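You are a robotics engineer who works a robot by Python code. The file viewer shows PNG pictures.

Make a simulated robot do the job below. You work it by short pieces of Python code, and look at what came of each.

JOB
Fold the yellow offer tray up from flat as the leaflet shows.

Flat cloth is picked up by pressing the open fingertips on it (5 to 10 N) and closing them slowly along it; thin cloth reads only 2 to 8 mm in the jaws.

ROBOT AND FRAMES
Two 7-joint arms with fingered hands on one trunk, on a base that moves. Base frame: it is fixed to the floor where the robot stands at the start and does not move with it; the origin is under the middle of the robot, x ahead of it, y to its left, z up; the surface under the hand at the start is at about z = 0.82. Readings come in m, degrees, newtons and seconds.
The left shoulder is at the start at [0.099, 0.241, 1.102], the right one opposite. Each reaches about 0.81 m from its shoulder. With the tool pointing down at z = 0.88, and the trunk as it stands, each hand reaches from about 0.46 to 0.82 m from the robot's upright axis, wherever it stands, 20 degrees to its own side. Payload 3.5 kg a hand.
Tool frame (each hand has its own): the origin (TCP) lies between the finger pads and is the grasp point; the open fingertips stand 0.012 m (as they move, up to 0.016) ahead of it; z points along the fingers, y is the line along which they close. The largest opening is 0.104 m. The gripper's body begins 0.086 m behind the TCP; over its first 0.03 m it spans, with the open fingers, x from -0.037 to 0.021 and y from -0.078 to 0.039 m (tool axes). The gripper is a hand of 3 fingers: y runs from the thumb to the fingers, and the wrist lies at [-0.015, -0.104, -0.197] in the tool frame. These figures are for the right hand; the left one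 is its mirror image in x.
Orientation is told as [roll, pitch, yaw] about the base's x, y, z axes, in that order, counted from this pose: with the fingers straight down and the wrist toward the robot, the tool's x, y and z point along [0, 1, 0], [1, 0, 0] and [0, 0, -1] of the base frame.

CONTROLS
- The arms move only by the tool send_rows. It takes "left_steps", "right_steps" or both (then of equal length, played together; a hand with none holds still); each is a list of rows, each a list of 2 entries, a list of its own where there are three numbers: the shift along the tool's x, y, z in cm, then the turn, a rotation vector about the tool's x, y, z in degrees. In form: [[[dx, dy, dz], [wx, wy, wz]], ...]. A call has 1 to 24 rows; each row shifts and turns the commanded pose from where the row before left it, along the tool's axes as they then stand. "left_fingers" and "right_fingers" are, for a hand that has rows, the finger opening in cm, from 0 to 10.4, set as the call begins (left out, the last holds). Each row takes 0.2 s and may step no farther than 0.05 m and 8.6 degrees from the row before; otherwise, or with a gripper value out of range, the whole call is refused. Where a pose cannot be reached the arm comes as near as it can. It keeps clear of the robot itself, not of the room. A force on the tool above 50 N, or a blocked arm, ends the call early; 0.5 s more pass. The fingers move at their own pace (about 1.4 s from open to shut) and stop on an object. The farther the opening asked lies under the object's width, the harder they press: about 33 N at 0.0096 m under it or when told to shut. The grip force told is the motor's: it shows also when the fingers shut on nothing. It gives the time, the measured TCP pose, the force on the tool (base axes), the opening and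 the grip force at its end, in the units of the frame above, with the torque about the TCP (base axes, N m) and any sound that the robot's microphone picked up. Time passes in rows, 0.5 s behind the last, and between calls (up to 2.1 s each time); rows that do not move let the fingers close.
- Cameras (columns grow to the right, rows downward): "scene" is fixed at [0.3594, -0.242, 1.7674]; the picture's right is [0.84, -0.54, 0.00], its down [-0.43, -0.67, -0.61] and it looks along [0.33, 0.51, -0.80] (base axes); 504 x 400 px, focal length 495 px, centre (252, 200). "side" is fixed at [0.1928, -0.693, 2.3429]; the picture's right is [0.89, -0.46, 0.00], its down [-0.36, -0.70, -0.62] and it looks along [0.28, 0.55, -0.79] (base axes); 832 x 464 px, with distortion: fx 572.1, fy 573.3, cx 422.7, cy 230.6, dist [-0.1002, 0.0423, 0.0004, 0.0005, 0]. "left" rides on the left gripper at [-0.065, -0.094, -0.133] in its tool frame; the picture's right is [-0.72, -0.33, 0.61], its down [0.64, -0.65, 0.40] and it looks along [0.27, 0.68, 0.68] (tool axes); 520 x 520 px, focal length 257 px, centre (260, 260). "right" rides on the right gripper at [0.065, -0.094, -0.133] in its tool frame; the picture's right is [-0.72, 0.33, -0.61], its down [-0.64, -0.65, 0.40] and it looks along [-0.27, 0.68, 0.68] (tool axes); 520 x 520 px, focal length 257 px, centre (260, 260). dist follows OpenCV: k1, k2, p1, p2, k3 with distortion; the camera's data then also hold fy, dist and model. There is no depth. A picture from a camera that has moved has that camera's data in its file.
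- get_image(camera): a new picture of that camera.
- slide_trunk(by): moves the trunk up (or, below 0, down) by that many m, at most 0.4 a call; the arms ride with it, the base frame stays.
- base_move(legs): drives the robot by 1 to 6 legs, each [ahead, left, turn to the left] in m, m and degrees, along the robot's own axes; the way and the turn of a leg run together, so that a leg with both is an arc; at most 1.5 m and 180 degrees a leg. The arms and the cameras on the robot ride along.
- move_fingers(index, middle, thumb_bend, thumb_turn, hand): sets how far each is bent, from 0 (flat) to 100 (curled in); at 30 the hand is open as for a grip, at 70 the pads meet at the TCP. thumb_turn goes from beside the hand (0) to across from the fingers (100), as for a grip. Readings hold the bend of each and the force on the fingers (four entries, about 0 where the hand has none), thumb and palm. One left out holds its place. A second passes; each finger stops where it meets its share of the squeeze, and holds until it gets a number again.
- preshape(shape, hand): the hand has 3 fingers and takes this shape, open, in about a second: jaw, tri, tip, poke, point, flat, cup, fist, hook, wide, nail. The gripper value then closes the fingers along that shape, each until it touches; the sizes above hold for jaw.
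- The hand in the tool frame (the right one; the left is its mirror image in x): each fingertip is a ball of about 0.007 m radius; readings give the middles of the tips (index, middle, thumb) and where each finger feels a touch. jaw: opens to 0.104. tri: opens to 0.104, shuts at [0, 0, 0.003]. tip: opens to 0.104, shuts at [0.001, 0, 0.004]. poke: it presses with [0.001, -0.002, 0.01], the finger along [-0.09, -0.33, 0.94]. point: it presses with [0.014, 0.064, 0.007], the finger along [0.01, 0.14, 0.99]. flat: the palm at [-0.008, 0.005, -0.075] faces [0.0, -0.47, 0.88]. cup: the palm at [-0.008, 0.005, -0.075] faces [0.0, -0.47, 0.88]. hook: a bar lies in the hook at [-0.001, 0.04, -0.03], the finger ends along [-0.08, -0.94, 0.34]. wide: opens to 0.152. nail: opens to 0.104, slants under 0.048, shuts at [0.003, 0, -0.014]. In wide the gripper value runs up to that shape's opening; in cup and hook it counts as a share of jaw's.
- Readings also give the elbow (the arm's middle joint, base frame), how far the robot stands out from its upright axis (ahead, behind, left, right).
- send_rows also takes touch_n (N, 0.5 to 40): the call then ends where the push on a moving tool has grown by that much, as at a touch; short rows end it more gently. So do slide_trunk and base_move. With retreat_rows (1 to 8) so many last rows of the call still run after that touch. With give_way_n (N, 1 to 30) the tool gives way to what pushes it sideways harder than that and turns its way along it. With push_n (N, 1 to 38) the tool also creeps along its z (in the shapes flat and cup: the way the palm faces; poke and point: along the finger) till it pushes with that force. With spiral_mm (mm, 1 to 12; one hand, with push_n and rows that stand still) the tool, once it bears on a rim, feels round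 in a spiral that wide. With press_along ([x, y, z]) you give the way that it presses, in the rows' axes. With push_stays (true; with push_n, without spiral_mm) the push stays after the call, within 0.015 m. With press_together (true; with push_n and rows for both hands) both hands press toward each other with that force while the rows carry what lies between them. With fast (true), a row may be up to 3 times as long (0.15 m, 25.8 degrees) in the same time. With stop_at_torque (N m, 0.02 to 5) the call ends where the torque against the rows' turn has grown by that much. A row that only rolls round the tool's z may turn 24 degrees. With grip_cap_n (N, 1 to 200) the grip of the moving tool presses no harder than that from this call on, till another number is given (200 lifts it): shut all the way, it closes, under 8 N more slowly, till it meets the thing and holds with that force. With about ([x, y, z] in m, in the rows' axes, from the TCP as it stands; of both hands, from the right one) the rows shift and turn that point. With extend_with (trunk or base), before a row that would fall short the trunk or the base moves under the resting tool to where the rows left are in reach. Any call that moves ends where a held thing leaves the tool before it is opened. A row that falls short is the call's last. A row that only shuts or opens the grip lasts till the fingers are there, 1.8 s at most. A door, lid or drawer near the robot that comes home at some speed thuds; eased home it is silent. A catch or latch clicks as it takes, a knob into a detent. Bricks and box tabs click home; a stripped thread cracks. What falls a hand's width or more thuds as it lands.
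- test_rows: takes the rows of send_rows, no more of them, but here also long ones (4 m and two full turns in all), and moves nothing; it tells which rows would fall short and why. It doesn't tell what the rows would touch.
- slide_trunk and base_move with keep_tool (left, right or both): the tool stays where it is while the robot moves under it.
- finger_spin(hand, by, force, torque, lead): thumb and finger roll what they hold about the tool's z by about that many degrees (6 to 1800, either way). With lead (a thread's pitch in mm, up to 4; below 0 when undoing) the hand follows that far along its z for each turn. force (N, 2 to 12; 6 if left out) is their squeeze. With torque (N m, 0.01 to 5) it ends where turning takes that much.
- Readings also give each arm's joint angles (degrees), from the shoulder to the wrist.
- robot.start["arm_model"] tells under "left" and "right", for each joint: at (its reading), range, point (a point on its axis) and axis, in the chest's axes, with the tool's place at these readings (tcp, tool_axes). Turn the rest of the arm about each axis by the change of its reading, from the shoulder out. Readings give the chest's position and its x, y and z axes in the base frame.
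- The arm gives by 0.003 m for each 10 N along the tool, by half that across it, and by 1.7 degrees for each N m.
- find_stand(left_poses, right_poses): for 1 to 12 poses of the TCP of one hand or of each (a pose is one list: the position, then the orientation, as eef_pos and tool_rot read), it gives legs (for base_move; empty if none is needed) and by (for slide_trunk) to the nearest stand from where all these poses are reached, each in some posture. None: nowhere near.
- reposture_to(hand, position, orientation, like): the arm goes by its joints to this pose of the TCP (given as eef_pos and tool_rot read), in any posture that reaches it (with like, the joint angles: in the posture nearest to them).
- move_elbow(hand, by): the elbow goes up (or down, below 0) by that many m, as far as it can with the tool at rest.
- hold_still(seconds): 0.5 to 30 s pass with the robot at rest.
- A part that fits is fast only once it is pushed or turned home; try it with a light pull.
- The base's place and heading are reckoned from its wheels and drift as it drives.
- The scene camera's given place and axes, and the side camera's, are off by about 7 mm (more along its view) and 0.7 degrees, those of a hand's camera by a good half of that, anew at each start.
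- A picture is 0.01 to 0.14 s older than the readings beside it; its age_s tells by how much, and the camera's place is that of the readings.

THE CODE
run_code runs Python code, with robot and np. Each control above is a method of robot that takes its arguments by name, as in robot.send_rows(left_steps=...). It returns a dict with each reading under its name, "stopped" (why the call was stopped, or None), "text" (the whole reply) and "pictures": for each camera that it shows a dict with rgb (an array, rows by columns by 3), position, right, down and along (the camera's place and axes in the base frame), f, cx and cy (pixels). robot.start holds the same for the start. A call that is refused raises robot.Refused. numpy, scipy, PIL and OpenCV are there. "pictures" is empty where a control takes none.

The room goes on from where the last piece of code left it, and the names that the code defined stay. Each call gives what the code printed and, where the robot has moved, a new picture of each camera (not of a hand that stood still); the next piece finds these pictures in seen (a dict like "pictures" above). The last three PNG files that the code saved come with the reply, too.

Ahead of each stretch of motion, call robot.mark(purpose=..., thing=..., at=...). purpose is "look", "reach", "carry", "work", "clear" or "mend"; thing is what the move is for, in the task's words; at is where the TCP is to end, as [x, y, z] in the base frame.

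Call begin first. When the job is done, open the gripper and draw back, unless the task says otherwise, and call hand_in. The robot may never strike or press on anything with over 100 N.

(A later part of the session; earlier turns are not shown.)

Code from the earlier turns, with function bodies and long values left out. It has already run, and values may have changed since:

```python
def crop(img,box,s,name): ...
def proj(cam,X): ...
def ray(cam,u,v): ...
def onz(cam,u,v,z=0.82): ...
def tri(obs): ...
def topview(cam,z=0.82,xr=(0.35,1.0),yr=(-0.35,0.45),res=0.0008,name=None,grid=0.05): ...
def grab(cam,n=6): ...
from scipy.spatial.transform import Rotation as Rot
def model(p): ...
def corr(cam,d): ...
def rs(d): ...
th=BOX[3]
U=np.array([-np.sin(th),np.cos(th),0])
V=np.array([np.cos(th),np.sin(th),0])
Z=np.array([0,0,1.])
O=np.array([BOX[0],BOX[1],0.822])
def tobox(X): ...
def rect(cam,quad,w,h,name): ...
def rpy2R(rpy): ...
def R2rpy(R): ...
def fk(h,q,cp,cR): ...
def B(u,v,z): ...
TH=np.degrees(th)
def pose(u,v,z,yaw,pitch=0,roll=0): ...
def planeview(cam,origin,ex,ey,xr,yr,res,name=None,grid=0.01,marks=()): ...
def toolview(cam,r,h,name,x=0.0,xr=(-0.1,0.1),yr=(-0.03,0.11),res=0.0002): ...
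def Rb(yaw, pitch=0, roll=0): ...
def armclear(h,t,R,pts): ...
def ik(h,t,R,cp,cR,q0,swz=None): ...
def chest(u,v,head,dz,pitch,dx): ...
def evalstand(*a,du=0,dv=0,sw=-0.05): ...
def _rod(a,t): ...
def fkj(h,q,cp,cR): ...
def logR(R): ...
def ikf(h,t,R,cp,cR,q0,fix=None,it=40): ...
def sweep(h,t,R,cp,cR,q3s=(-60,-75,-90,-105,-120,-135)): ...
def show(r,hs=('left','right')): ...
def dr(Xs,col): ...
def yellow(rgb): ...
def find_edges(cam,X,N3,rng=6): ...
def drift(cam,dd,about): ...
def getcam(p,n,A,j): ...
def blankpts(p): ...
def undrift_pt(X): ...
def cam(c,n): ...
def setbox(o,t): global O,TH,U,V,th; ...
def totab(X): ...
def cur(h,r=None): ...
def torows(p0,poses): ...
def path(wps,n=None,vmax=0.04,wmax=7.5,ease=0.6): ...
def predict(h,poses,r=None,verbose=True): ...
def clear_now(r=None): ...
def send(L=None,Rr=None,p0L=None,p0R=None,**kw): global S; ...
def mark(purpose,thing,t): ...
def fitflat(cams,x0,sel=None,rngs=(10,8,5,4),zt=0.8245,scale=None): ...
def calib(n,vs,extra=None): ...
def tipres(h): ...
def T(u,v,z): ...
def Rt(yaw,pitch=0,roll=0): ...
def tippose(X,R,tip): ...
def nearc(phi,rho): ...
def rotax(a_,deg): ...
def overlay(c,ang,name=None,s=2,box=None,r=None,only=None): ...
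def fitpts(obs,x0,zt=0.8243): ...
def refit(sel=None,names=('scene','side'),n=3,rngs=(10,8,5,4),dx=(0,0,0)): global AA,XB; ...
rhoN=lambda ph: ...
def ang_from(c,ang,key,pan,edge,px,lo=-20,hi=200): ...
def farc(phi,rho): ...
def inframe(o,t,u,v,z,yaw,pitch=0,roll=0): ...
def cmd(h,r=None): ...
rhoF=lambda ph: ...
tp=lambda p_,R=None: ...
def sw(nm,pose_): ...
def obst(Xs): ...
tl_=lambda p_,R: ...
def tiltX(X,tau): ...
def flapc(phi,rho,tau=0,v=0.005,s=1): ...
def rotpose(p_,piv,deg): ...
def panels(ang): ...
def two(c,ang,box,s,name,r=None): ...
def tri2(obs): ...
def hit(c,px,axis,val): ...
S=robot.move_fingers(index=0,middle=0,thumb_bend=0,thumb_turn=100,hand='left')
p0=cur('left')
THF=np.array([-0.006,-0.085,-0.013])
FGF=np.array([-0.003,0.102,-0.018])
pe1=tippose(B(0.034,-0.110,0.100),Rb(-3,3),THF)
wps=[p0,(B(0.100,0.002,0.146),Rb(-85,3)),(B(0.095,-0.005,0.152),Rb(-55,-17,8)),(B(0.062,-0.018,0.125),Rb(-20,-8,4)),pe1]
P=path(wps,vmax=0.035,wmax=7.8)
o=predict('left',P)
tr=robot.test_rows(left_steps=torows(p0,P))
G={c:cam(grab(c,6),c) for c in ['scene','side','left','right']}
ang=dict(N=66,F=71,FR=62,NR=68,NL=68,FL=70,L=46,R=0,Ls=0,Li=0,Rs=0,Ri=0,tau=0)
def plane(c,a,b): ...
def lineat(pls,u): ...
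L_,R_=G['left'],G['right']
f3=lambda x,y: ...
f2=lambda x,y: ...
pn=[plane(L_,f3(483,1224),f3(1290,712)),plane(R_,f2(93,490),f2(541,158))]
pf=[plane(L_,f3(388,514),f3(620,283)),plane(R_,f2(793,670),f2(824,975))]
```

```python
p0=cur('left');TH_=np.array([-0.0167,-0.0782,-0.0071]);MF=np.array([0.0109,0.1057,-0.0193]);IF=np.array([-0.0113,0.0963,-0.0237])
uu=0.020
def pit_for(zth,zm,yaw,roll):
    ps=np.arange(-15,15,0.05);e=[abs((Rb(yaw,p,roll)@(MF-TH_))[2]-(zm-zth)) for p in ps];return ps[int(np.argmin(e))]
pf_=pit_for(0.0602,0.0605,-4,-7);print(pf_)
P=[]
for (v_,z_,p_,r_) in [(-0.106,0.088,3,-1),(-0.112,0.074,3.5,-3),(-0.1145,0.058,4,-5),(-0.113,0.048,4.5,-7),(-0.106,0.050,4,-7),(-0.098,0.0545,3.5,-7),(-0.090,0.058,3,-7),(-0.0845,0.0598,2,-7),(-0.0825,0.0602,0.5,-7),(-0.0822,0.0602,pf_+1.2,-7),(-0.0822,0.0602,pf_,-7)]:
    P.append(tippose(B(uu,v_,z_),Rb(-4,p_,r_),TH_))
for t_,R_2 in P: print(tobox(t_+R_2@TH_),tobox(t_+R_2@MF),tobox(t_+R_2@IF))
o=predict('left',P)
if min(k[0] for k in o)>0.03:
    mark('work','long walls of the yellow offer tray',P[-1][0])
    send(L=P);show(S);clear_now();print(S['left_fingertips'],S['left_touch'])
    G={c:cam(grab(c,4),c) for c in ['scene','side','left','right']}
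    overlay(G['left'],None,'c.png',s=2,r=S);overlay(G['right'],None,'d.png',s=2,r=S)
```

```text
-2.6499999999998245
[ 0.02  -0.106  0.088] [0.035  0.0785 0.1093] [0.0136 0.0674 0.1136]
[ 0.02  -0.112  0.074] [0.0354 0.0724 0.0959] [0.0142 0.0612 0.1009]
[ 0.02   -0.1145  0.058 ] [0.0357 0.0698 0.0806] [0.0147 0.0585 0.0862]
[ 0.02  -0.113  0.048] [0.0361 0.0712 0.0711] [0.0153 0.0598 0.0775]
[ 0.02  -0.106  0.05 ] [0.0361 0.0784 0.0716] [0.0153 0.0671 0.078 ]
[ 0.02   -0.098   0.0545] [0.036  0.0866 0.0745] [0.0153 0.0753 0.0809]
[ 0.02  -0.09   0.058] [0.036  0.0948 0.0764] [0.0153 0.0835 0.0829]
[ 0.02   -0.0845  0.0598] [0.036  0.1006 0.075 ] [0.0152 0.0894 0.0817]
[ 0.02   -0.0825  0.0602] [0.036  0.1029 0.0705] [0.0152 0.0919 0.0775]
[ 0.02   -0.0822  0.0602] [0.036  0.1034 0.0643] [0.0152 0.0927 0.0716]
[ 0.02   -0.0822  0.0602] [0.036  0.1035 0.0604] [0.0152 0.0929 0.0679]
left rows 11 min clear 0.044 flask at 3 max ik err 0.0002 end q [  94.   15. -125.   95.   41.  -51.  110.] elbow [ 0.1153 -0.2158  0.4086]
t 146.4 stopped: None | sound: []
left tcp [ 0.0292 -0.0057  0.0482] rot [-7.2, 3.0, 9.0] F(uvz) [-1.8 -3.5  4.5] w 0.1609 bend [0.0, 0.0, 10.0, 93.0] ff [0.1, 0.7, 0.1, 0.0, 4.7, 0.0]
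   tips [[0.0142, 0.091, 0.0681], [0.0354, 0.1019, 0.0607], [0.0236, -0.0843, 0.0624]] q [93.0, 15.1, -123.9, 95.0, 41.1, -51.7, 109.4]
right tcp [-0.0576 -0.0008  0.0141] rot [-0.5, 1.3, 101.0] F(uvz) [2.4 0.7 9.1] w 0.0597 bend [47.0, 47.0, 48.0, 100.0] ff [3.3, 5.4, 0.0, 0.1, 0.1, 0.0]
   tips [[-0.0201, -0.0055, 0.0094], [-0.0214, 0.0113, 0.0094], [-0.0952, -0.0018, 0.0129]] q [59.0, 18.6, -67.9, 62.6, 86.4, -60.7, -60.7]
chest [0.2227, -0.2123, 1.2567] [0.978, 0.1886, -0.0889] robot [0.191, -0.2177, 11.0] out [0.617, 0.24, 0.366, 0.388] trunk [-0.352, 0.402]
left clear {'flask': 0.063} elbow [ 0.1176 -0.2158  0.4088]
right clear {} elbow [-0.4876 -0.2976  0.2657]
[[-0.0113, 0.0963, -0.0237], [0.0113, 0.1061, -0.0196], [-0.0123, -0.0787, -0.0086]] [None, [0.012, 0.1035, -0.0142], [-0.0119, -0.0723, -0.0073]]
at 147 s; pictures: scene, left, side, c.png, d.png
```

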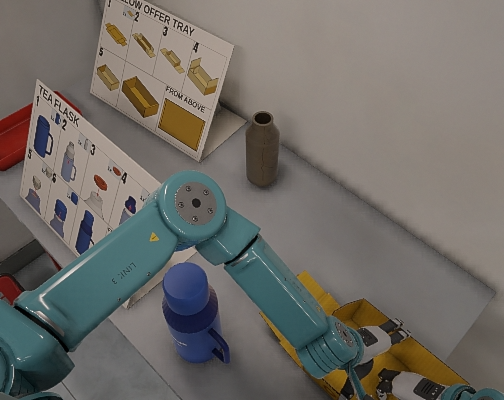

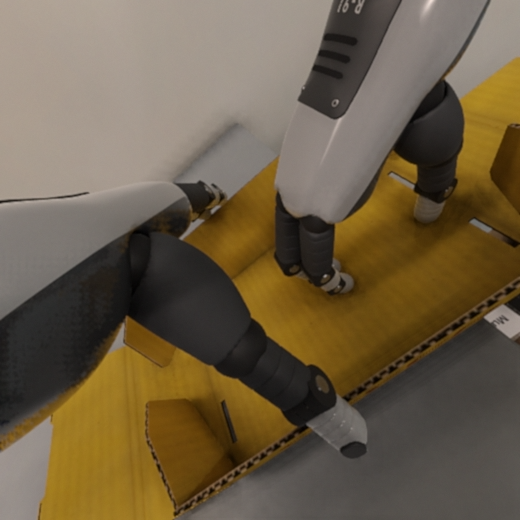

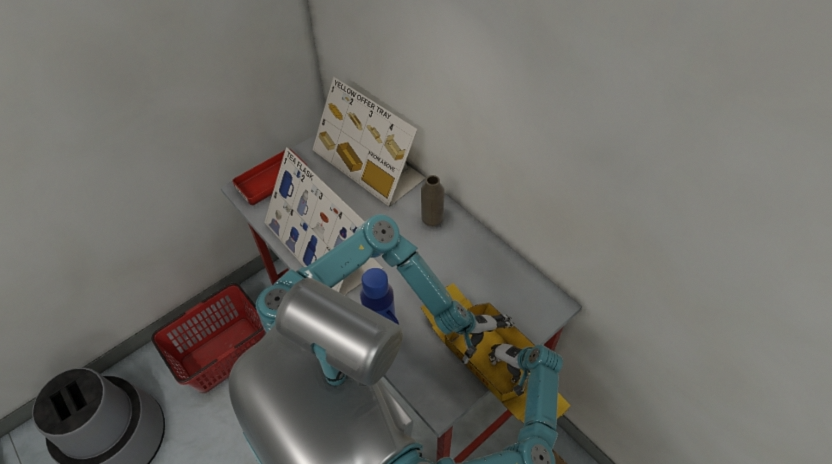

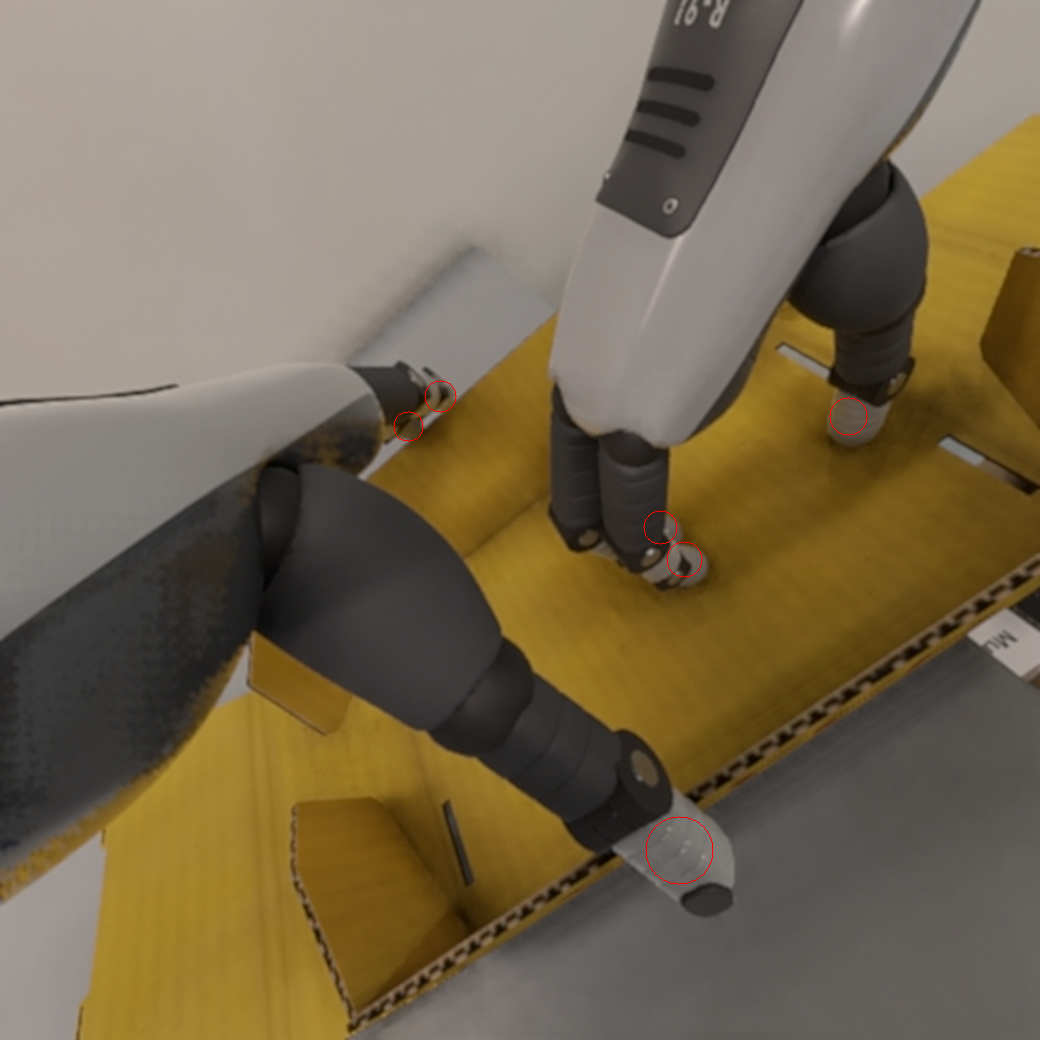

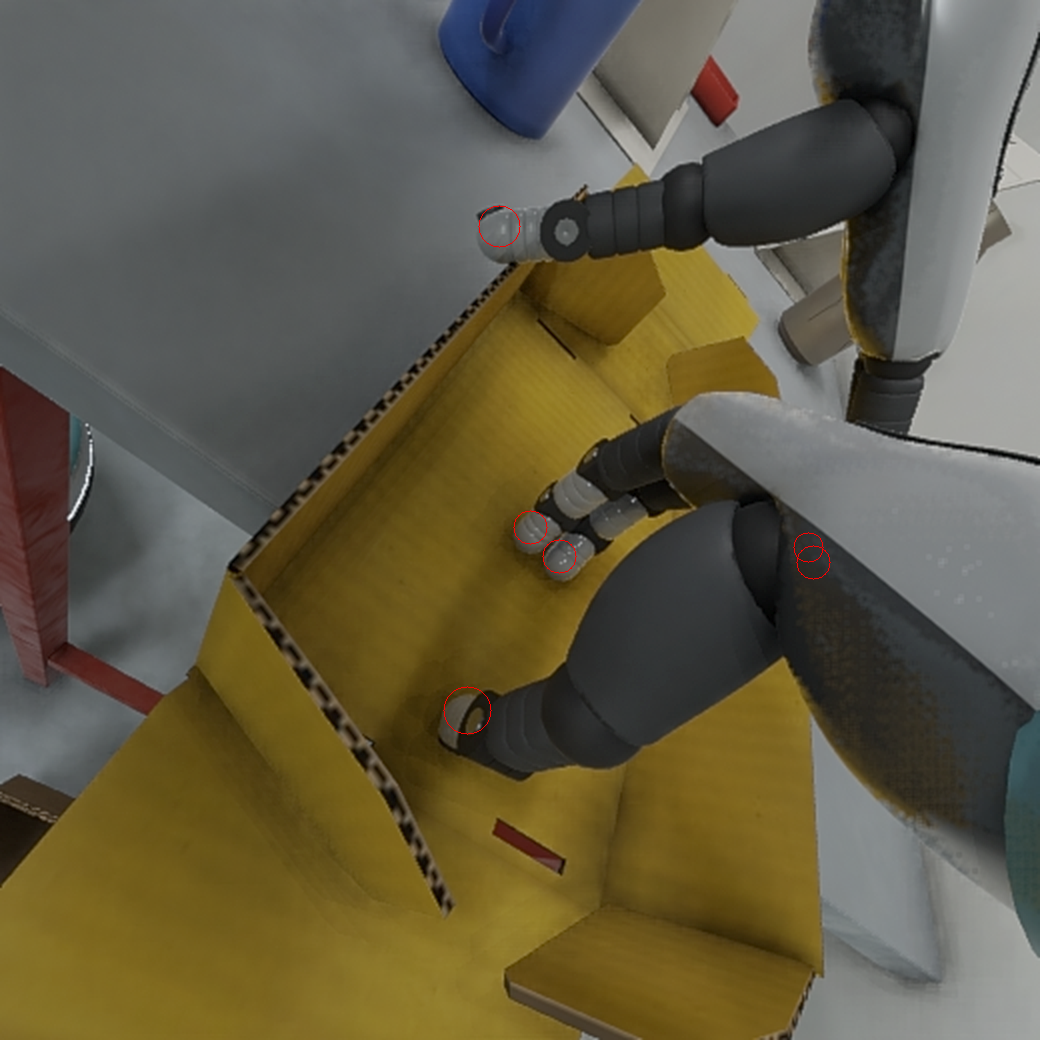

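```python
def touches(r=None,hs=('left','right')):
    r=r or S
    for h in hs:
        t,R=cur(h,r);print(h,'touch',[None if x is None else list(tobox(t+R@np.array(x))) for x in r[h+'_touch']],'tool tips',r[h+'_fingertips'],r[h+'_touch'])
def pics(n=4,s=2,r=True):
    global G
    G={c:cam(grab(c,n),c) for c in ['scene','side','left','right']}
    overlay(G['left'],None,'c.png',s=s,r=S if r else None);overlay(G['right'],None,'d.png',s=s,r=S if r else None)
mark('work','long walls of the yellow offer tray',cur('left')[0])
S=robot.move_fingers(middle=10,hand='left');show(S);touches();pics()
```

```text
t 147.6 stopped: None | sound: []
left tcp [0.0292 0.0001 0.0534] rot [-7.1, 1.3, 9.1] F(uvz) [-1.6  0.3  7.6] w 0.1605 bend [0.0, 5.0, 12.0, 96.0] ff [0.0, 7.9, 0.0, 0.0, 3.5, 0.1]
   tips [[0.0144, 0.0961, 0.0761], [0.0344, 0.0998, 0.0633], [0.0223, -0.0782, 0.0651]] q [93.1, 15.2, -123.9, 95.5, 39.0, -52.6, 110.5]
right tcp [-0.0579 -0.0011  0.0145] rot [-0.3, 1.4, 100.8] F(uvz) [0.9 0.6 7.7] w 0.0597 bend [47.0, 47.0, 48.0, 100.0] ff [3.1, 5.3, 0.0, 0.0, 0.0, 0.0]
   tips [[-0.0204, -0.0056, 0.0098], [-0.0218, 0.0111, 0.0097], [-0.0956, -0.0022, 0.0133]] q [59.0, 18.6, -67.8, 62.5, 86.6, -60.9, -60.7]
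chest [0.2231, -0.2124, 1.2584] [0.978, 0.1886, -0.0887] robot [0.191, -0.2177, 11.0] out [0.613, 0.24, 0.366, 0.388] trunk [-0.352, 0.402]
left touch [None, [0.0344, 0.0992, 0.0591], [0.0251, -0.0724, 0.0621]] tool tips [[-0.0113, 0.0963, -0.0237], [0.0103, 0.0989, -0.0135], [-0.0134, -0.0778, -0.0083]] [None, [0.0108, 0.0984, -0.0093], [-0.0099, -0.0722, -0.0059]]
right touch [[-0.0177, -0.01, 0.0022], [-0.0225, 0.0081, 0.0021], None] tool tips [[0.006, 0.0374, 0.0038], [-0.0108, 0.0367, 0.004], [-0.0003, -0.0376, 0.0021]] [[0.0105, 0.0402, 0.0113], [-0.0078, 0.0361, 0.0116], None]
at 148 s; pictures: scene, left, side, c.png, d.png
```

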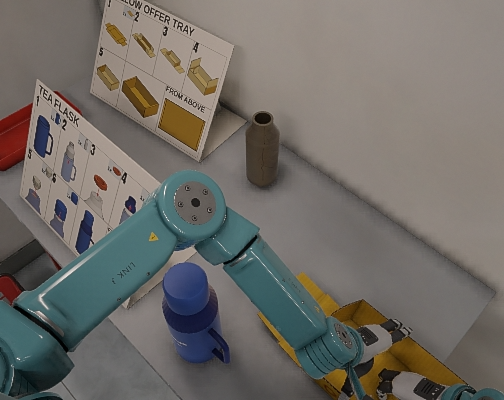

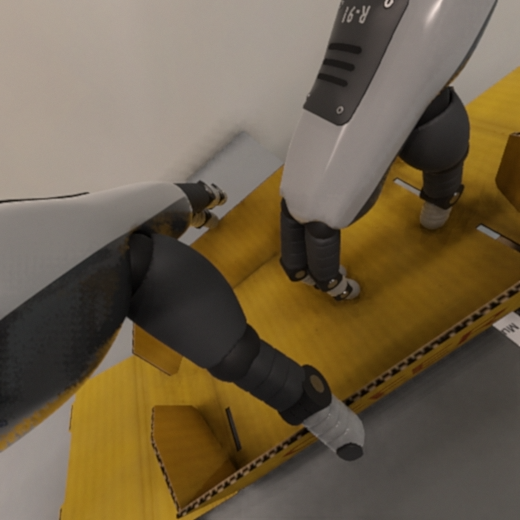

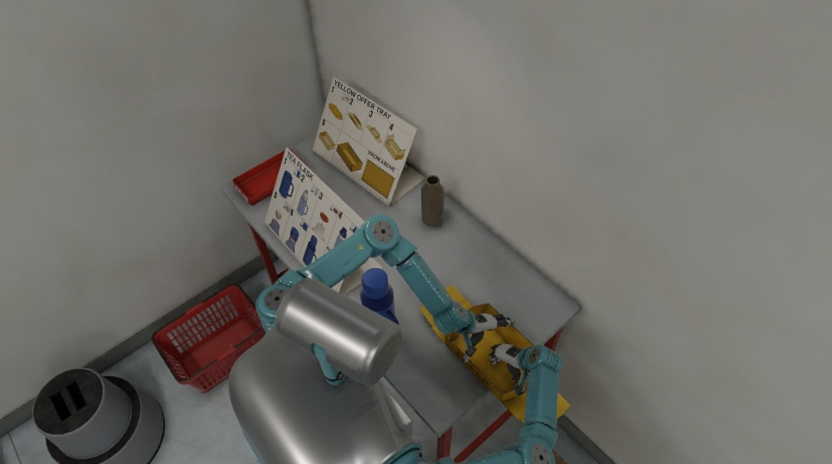

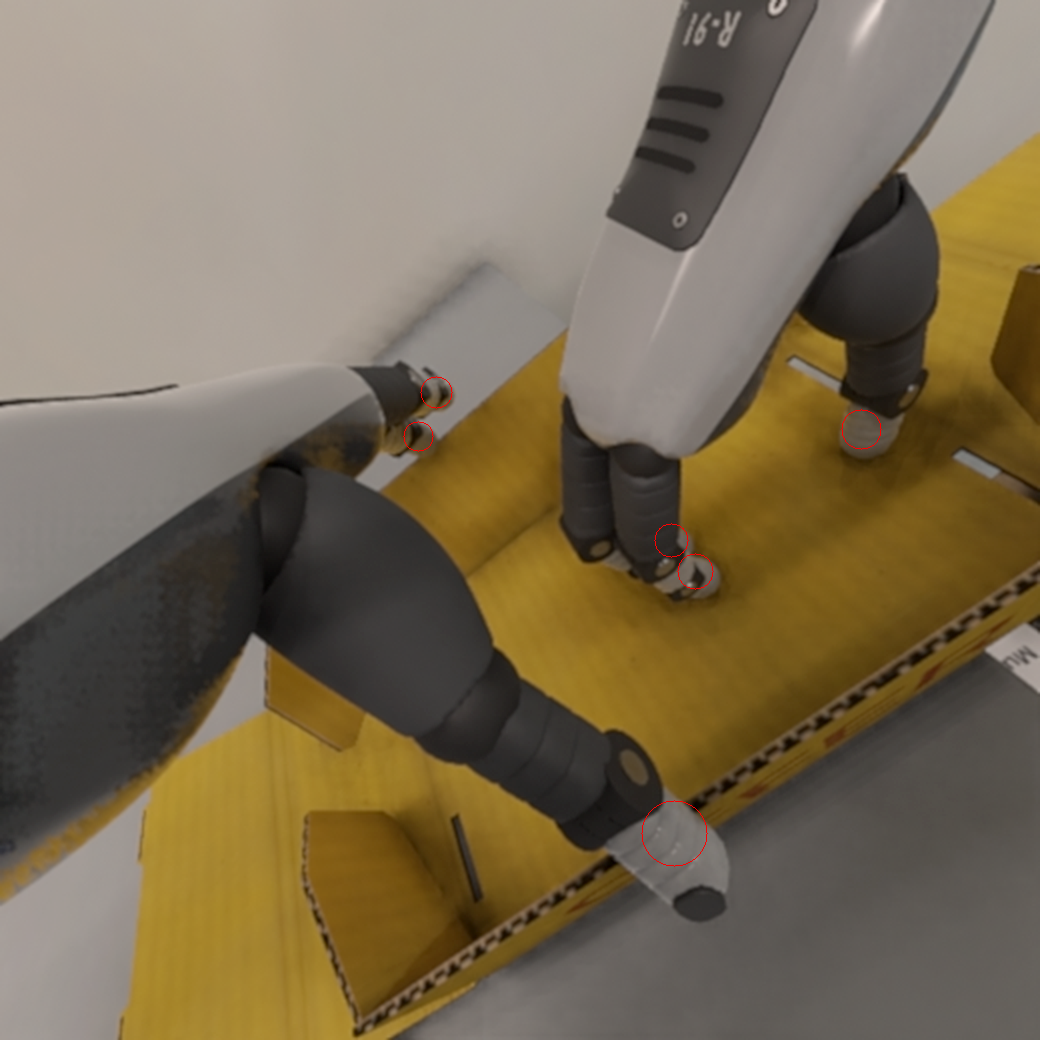

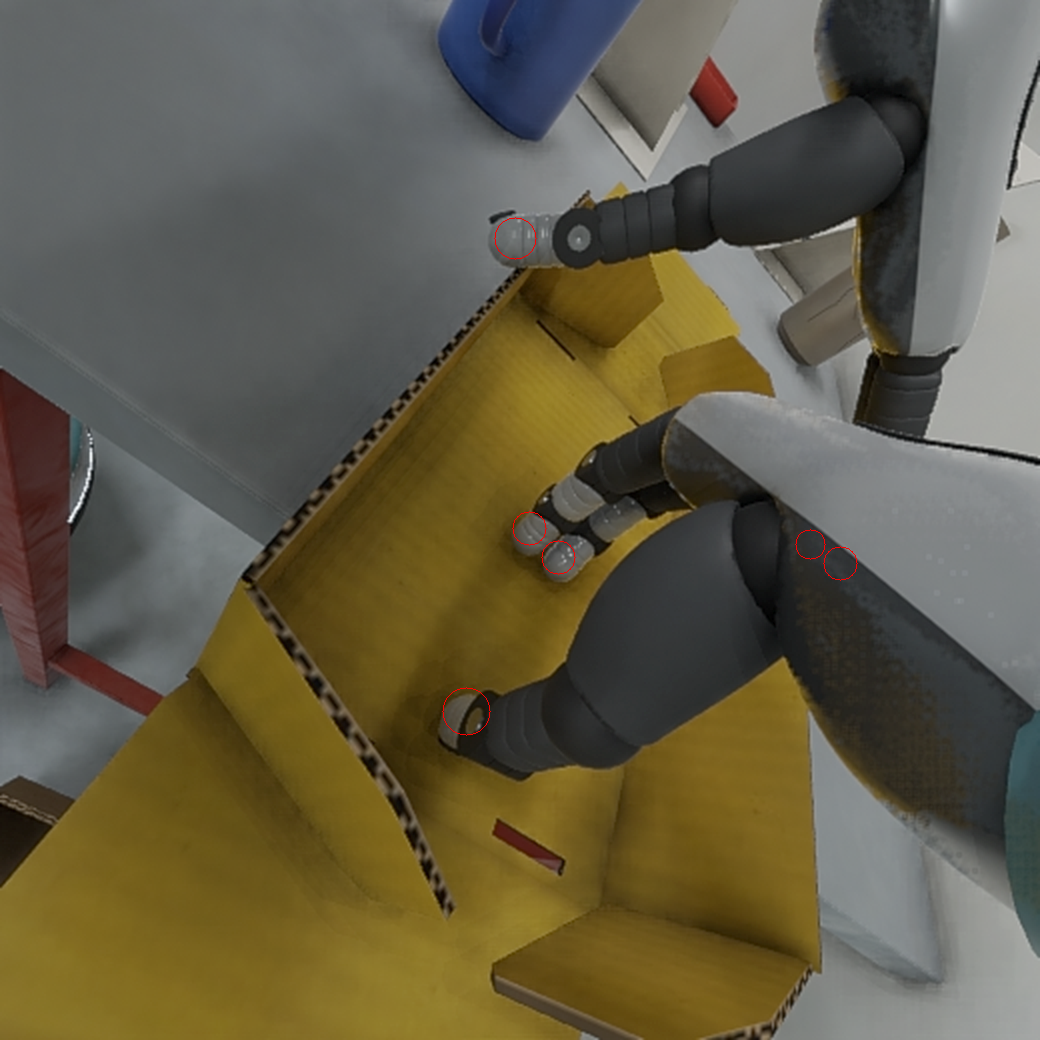

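```python
PL=P[-1]
mark('mend','long walls of the yellow offer tray',PL[0])
S=robot.move_fingers(middle=0,hand='left');show(S,['left']);touches(hs=['left'])
P=[]
for (v_,z_,zm) in [(-0.080,0.0603,0.066),(-0.0768,0.0603,0.066),(-0.0768,0.060,0.061),(-0.079,0.059,0.0565),(-0.085,0.058,0.056),(-0.093,0.055,0.056),(-0.101,0.052,0.056),(-0.1065,0.051,0.056)]:
    P.append(tippose(B(uu,v_,z_),Rb(-4,pit_for(z_,zm,-4,-7),-7),TH_))
if S['left_finger forces'][4]>1.0:
    mark('work','long walls of the yellow offer tray',P[-1][0])
    send(L=P,p0L=PL);PL=P[-1];show(S);touches(hs=['left'])
pics()
```

```text
t 148.9 stopped: None | sound: []
left tcp [ 0.0294 -0.0048  0.05  ] rot [-7.2, 2.9, 9.0] F(uvz) [-1.  -3.6  5. ] w 0.159 bend [0.0, 0.0, 10.0, 98.0] ff [0.0, 0.8, 0.0, 0.0, 6.0, 0.0]
   tips [[0.0144, 0.0918, 0.07], [0.0346, 0.1032, 0.0635], [0.0367, -0.0801, 0.0603]] q [93.1, 15.0, -123.9, 95.0, 41.2, -51.8, 109.3]
chest [0.2231, -0.2123, 1.2584] [0.978, 0.1887, -0.0887] robot [0.191, -0.2177, 11.0] out [0.617, 0.24, 0.365, 0.388] trunk [-0.352, 0.402]
left touch [None, [0.0352, 0.1006, 0.0574], [0.0362, -0.0717, 0.0625]] tool tips [[-0.0113, 0.0963, -0.0237], [0.0102, 0.1066, -0.0204], [0.0012, -0.076, -0.0067]] [None, [0.0114, 0.1043, -0.0142], [0.0009, -0.0677, -0.0093]]
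t 149.7 stopped: stopped in row 2 (left hand): the held thing left the tool; the commanded pose is now the measured one | sound: []
left tcp [ 0.029  -0.0045  0.0502] rot [-7.0, 2.9, 9.4] F(uvz) [-1.3 -1.2  2.4] w 0.1595 bend [0.0, 0.0, 11.0, 100.0] ff [0.1, 0.5, 0.0, 0.1, 2.5, 0.0]
   tips [[0.0146, 0.0922, 0.0702], [0.0354, 0.1031, 0.0628], [0.0434, -0.0796, 0.0607]] q [93.0, 15.0, -123.7, 95.2, 41.1, -52.4, 109.5]
right tcp [-0.0563 -0.0006  0.0146] rot [-0.4, 1.1, 100.9] F(uvz) [ 0.8 -0.3  1.1] w 0.059 bend [47.0, 47.0, 48.0, 100.0] ff [0.0, 1.2, 0.0, 0.1, 0.0, 0.1]
   tips [[-0.0197, -0.0042, 0.0103], [-0.0202, 0.012, 0.0096], [-0.0939, -0.0017, 0.0132]] q [58.9, 18.7, -67.6, 62.8, 86.5, -60.9, -60.6]
chest [0.2243, -0.2126, 1.2576] [0.978, 0.1886, -0.0896] robot [0.1938, -0.2151, 10.7] out [0.617, 0.24, 0.365, 0.388] trunk [-0.352, 0.403]
left touch [None, [0.035, 0.1004, 0.0578], [0.0436, -0.069, 0.0632]] tool tips [[-0.0113, 0.0963, -0.0237], [0.0109, 0.1062, -0.0195], [0.0088, -0.0763, -0.0078]] [None, [0.0109, 0.1038, -0.0143], [0.0093, -0.0658, -0.0109]]
at 150 s; pictures: scene, left, side, c.png, d.png
```

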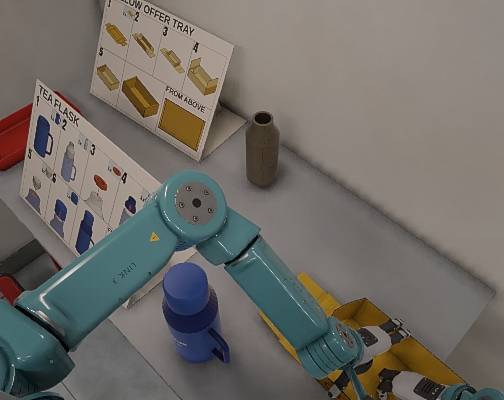

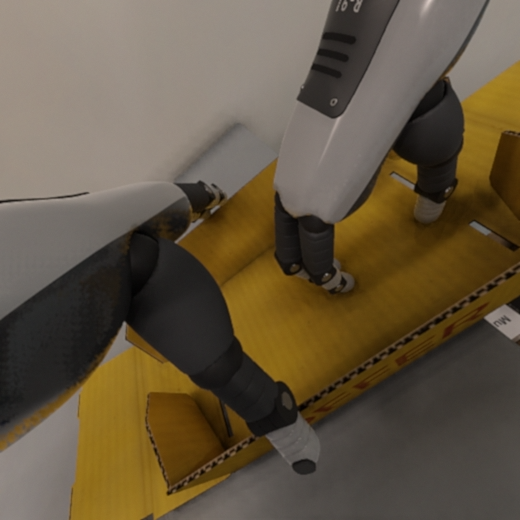

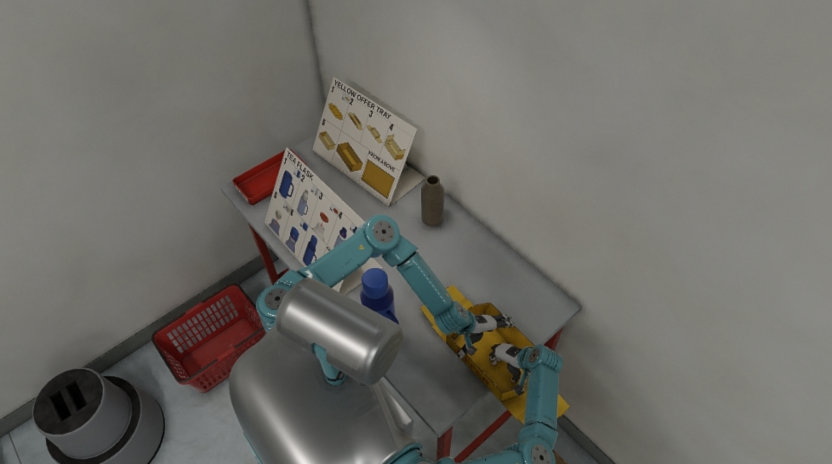

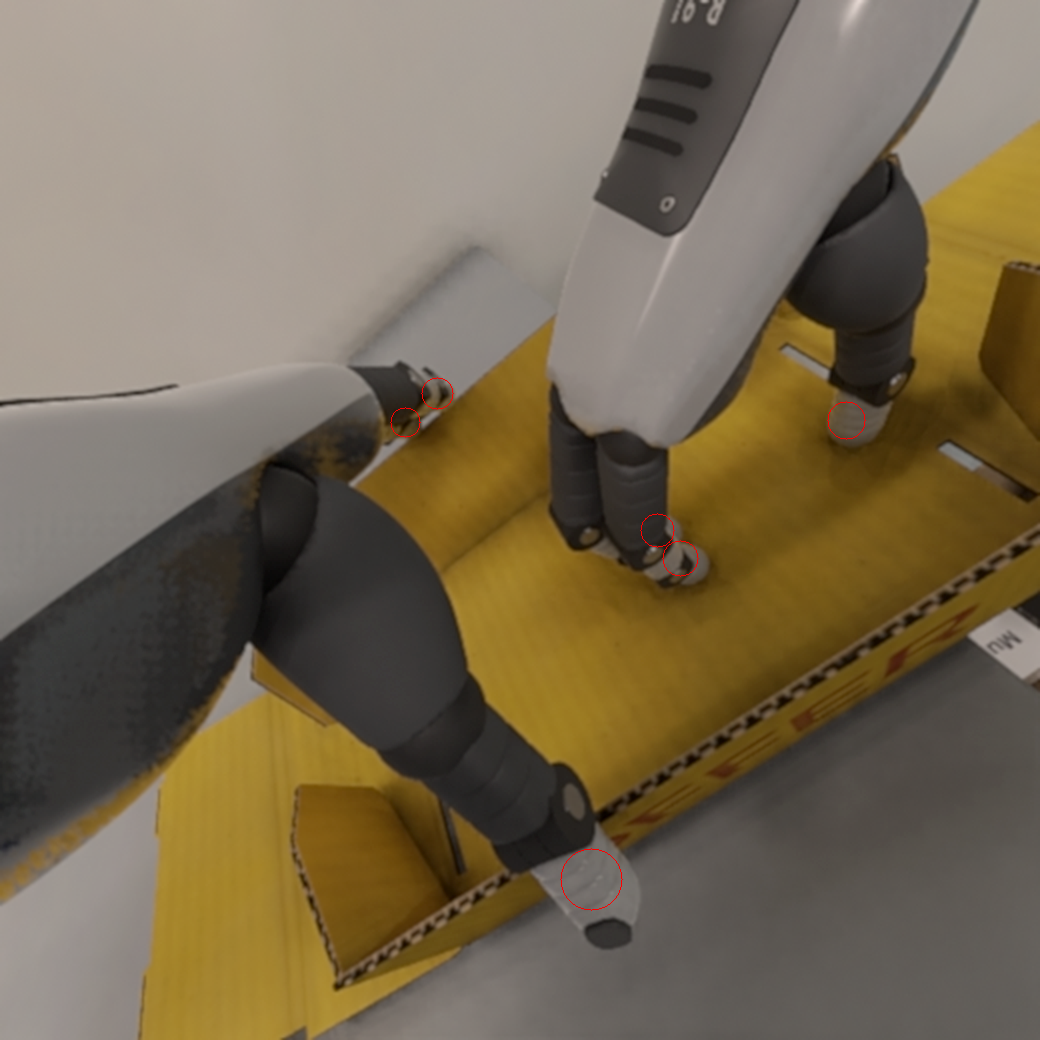

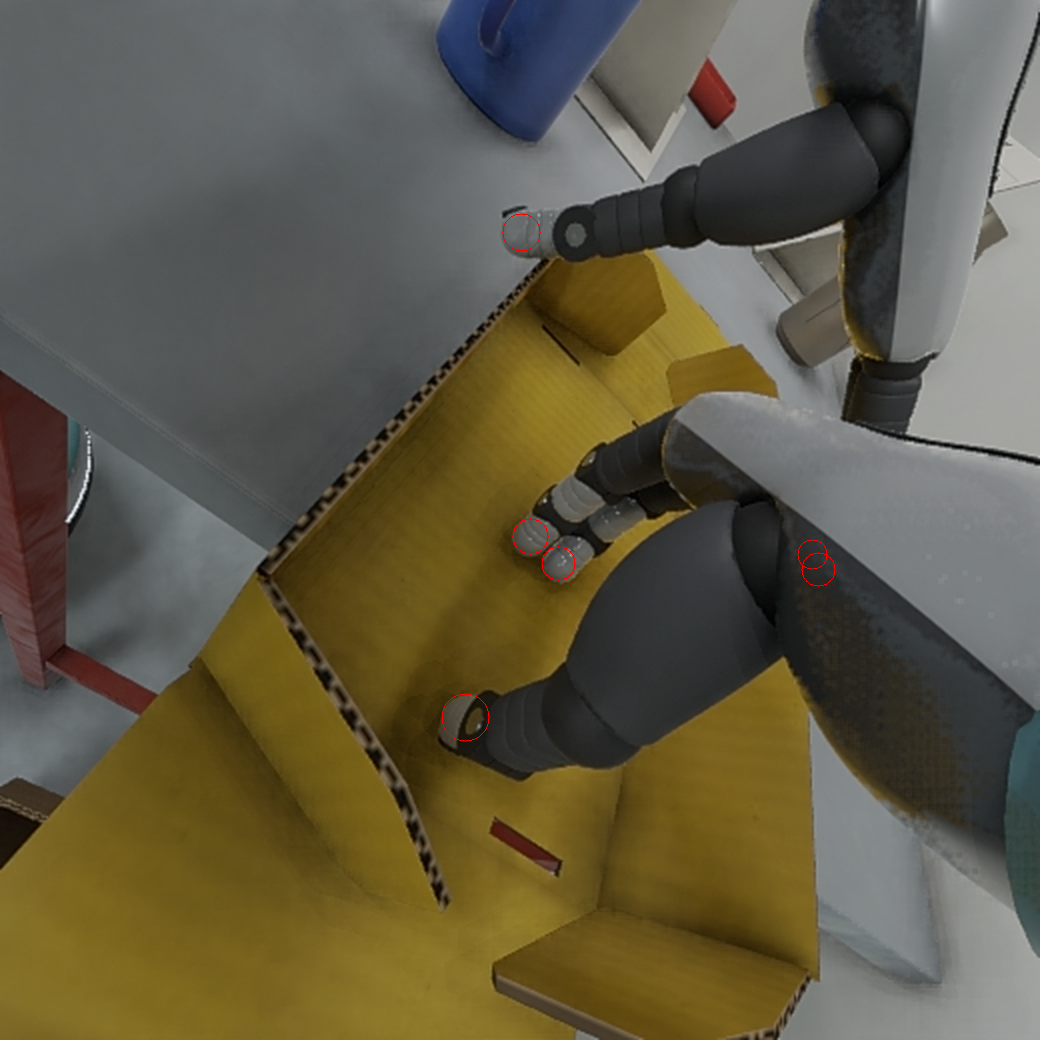

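```python
print(S['text'][:300])
L_,R_=G['left'],G['right']
pn=[plane(L_,f2(340,990),f2(1040,548)),plane(R_,f2(258,566),f2(548,256))]
for u in(-0.1,0.03,0.1): print(lineat(pn,u))
for z in (0.054,0.057,0.06): print(z,hit(L_,f2(358,483),2,z),hit(L_,f2(550,319),2,z),hit(R_,f2(819,978),2,z))
print('far crease',hit(L_,f2(447,568),2,0.0023),hit(L_,f2(550,490),2,0.0023))
print('slots R cam',[hit(R_,f2(*p),2,0.0023) for p in [(494,818),(562,861)]])
ang=dict(N=94,F=66,FR=64,NR=72,NL=75,FL=70,L=12,R=0,Ls=0,Li=0,Rs=0,Ri=0,tau=0)
overlay(G['left'],ang,'c.png',s=2,r=S);overlay(G['right'],ang,'d.png',s=2,r=S)
two(G['side'],ang,(415,275,585,440),5,'e.png',S)
```

```text
t: 149.7
left_eef_pos: [0.6779, -0.094, 0.8722]
left_tool_rot: [-7.0, 2.9, 9.4]
left_contact_force: [-0.9, -1.5, 2.4]
left_wrist_torque: [0.01, 0.1, 0.1]
left_gripper_width: 0.1595
left_grasp_force: 1.0
left_shape: fingers
left_bend: [0.0, 0.0, 11.0, 100.0]
left_finger forces: [0.1, 0.5, 0.0, 0.1, 2
[-0.1    -0.072   0.0404]
[ 0.03   -0.0685  0.0417]
[ 0.1    -0.0666  0.0423]
0.054 [0.0731 0.1052 0.054 ] [-0.043   0.1033  0.054 ] [-0.1154  0.1066  0.054 ]
0.057 [0.0713 0.1007 0.057 ] [-0.0422  0.0988  0.057 ] [-0.1164  0.101   0.057 ]
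0.06 [0.0694 0.0961 0.06  ] [-0.0415  0.0943  0.06  ] [-0.1175  0.0953  0.06  ]
far crease [0.071  0.0741 0.0023] [0.0053 0.0712 0.0023]
slots R cam [array([-0.11  ,  0.0255,  0.0023]), array([-0.1104,  0.0548,  0.0023])]
at 150 s; pictures: c.png, d.png, e.png
```

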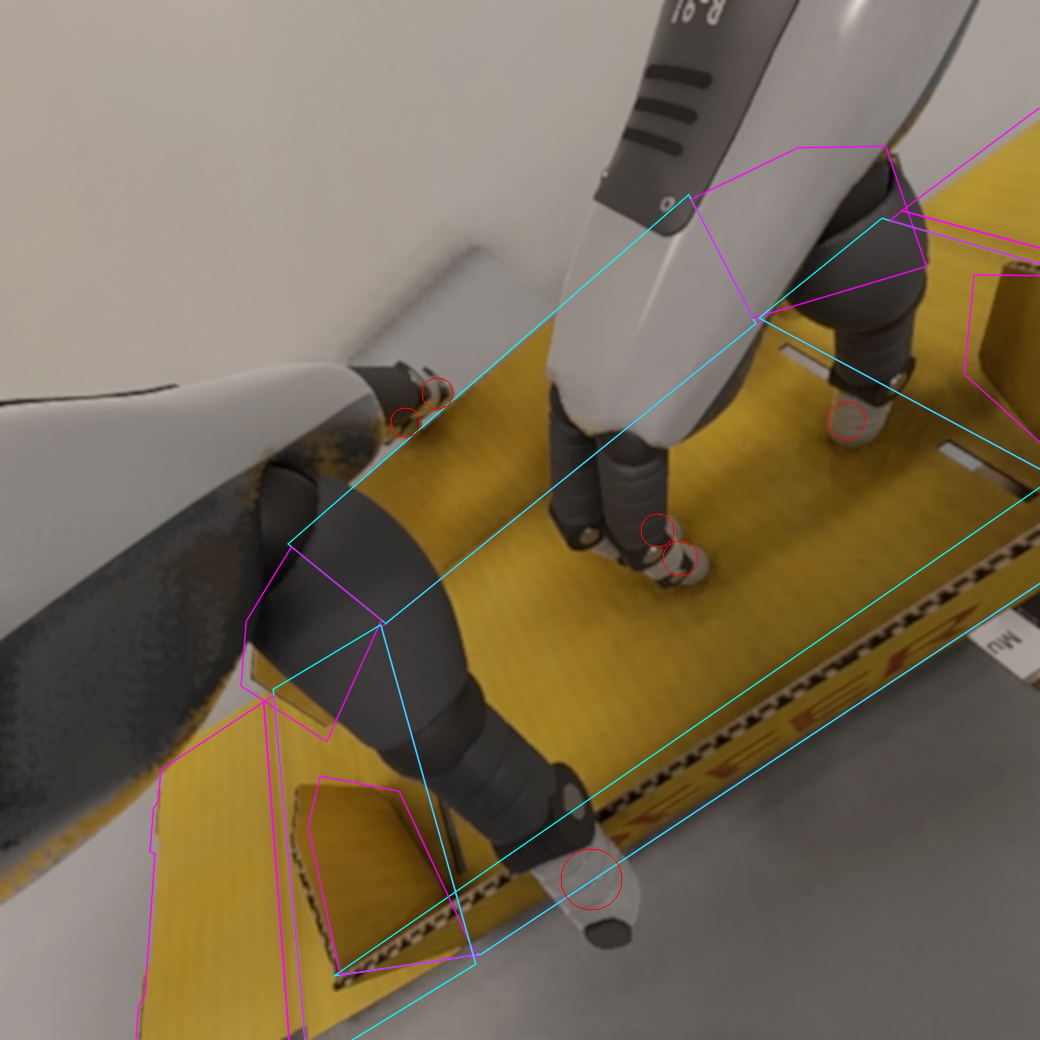

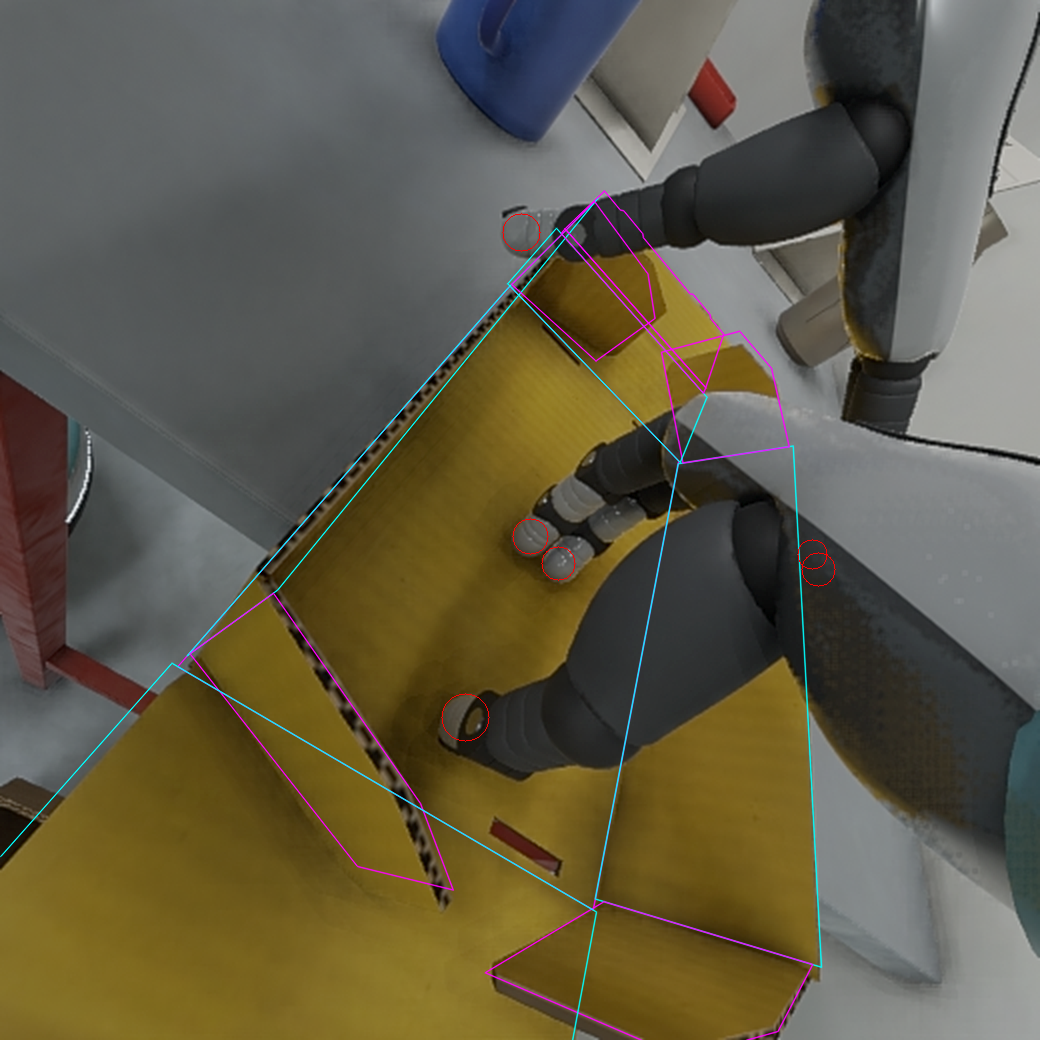

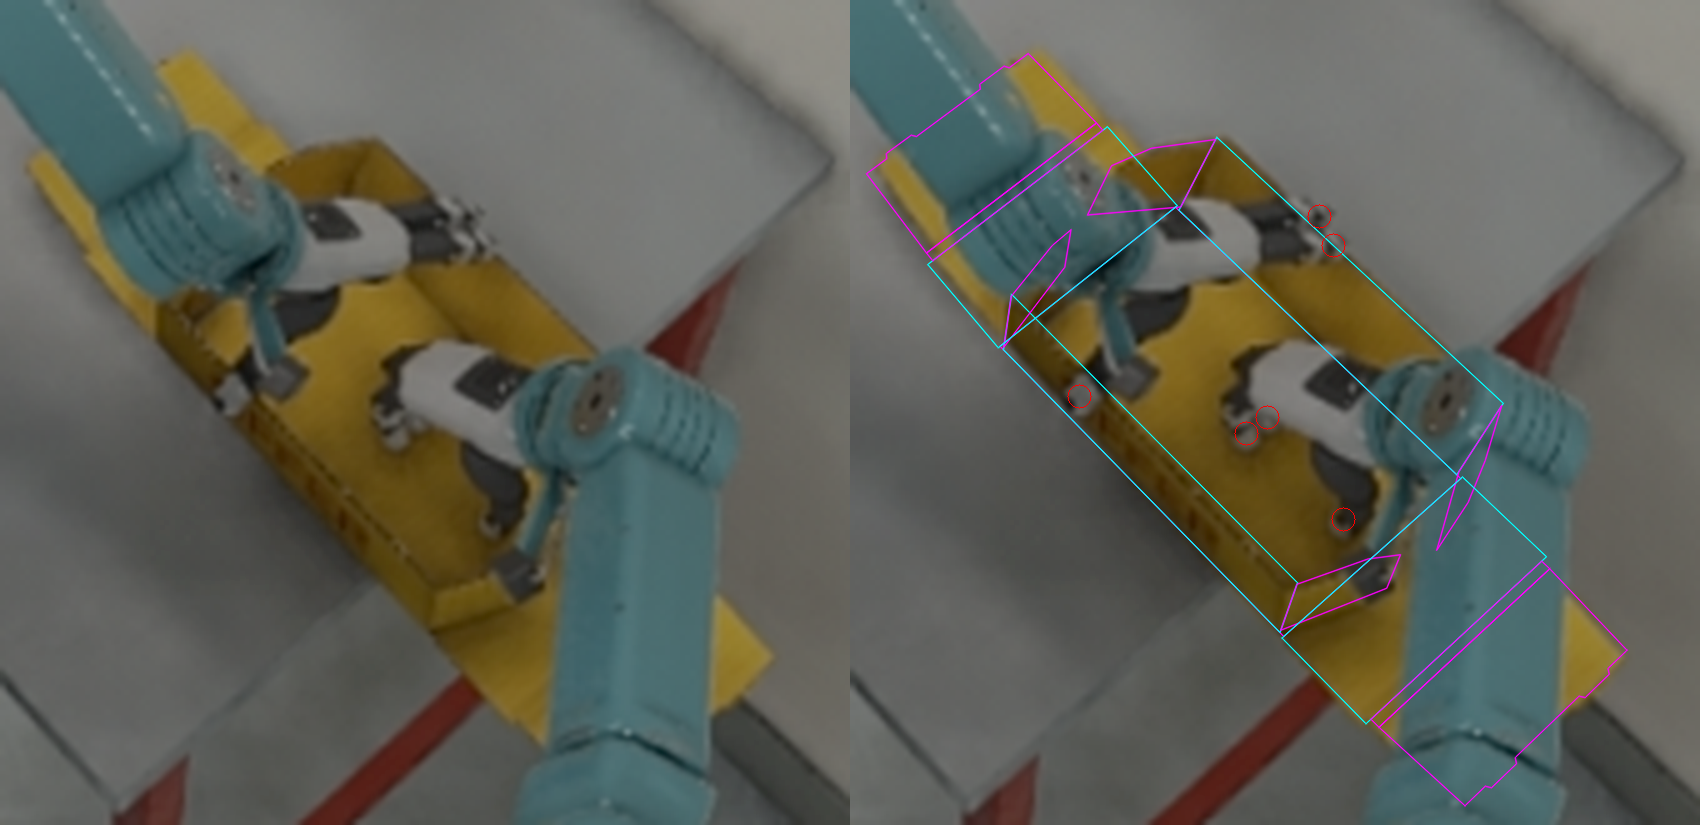

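```python
p0=cur('left');TH2=np.array(S['left_fingertips'][2]);th0=p0[0]+p0[1]@TH2
def about_u(p,piv,deg,d=(0,0,0)):
    M=Rot.from_rotvec(U*np.radians(deg)).as_matrix();return (piv+M@(p[0]-piv)+d[0]*U+d[1]*V+d[2]*Z,M@p[1])
P=[about_u(p0,th0,-0.9*k,(0,-0.0008*k,-0.0002*k)) for k in (1,2,2.6)]
for t_,R_2 in P: print(tobox(t_+R_2@TH2),tobox(t_+R_2@MF))
print('right z',tobox(cur('right')[0]))
mark('work','long walls of the yellow offer tray',P[-1][0])
send(L=P);PL=P[-1];show(S);touches(hs=['left'])
```

```text
[ 0.0434 -0.0804  0.0605] [0.0354 0.1017 0.0653]
[ 0.0434 -0.0812  0.0603] [0.0354 0.1008 0.068 ]
[ 0.0434 -0.0817  0.0602] [0.0354 0.1002 0.0696]
right z [-0.0563 -0.0006  0.0146]
t 151.1 stopped: stopped in row 3 (left hand): the held thing left the tool; the commanded pose is now the measured one | sound: []
left tcp [ 0.0291 -0.0059  0.0524] rot [-7.2, 1.1, 9.2] F(uvz) [ 0.9 -0.5  0.4] w 0.1581 bend [0.0, 0.0, 13.0, 100.0] ff [0.0, 0.0, 0.1, 0.0, 0.6, 0.0]
   tips [[0.0145, 0.0901, 0.0755], [0.0342, 0.1025, 0.0695], [0.0442, -0.0791, 0.0578]] q [92.6, 15.5, -123.6, 96.9, 37.6, -54.0, 111.8]
right tcp [-0.0572  0.0007  0.0155] rot [-0.3, 1.3, 100.9] F(uvz) [-0.3 -0.1  1.1] w 0.059 bend [47.0, 47.0, 48.0, 100.0] ff [0.4, 0.1, 0.1, 0.0, 0.0, 0.0]
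   tips [[-0.0196, -0.0038, 0.0102], [-0.0206, 0.0129, 0.0109], [-0.0948, -0.0003, 0.0143]] q [59.0, 18.6, -67.7, 62.5, 86.5, -61.0, -60.8]
chest [0.2245, -0.2123, 1.2577] [0.9779, 0.1886, -0.0898] robot [0.1937, -0.2151, 10.7] out [0.616, 0.24, 0.367, 0.388] trunk [-0.352, 0.403]
left touch [None, None, [0.0427, -0.0676, 0.0621]] tool tips [[-0.0113, 0.0963, -0.0237], [0.0098, 0.1075, -0.0206], [0.0097, -0.0741, -0.0052]] [None, None, [0.0084, -0.0626, -0.0096]]
at 151 s; pictures: scene, side
```

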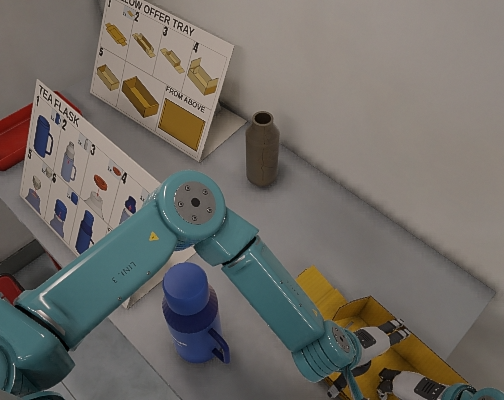

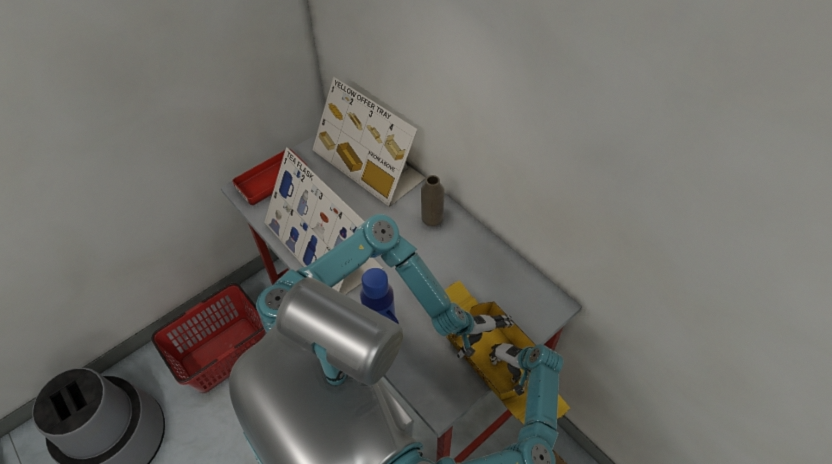

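```python
pics()
two(G['side'],ang,(415,270,590,440),5,'e.png',S)
print(O,th,TH)
```

```text
[ 0.6888 -0.1212  0.822 ] 0.22670204158417526 12.989070189772525
at 152 s; pictures: c.png, d.png, e.png
```

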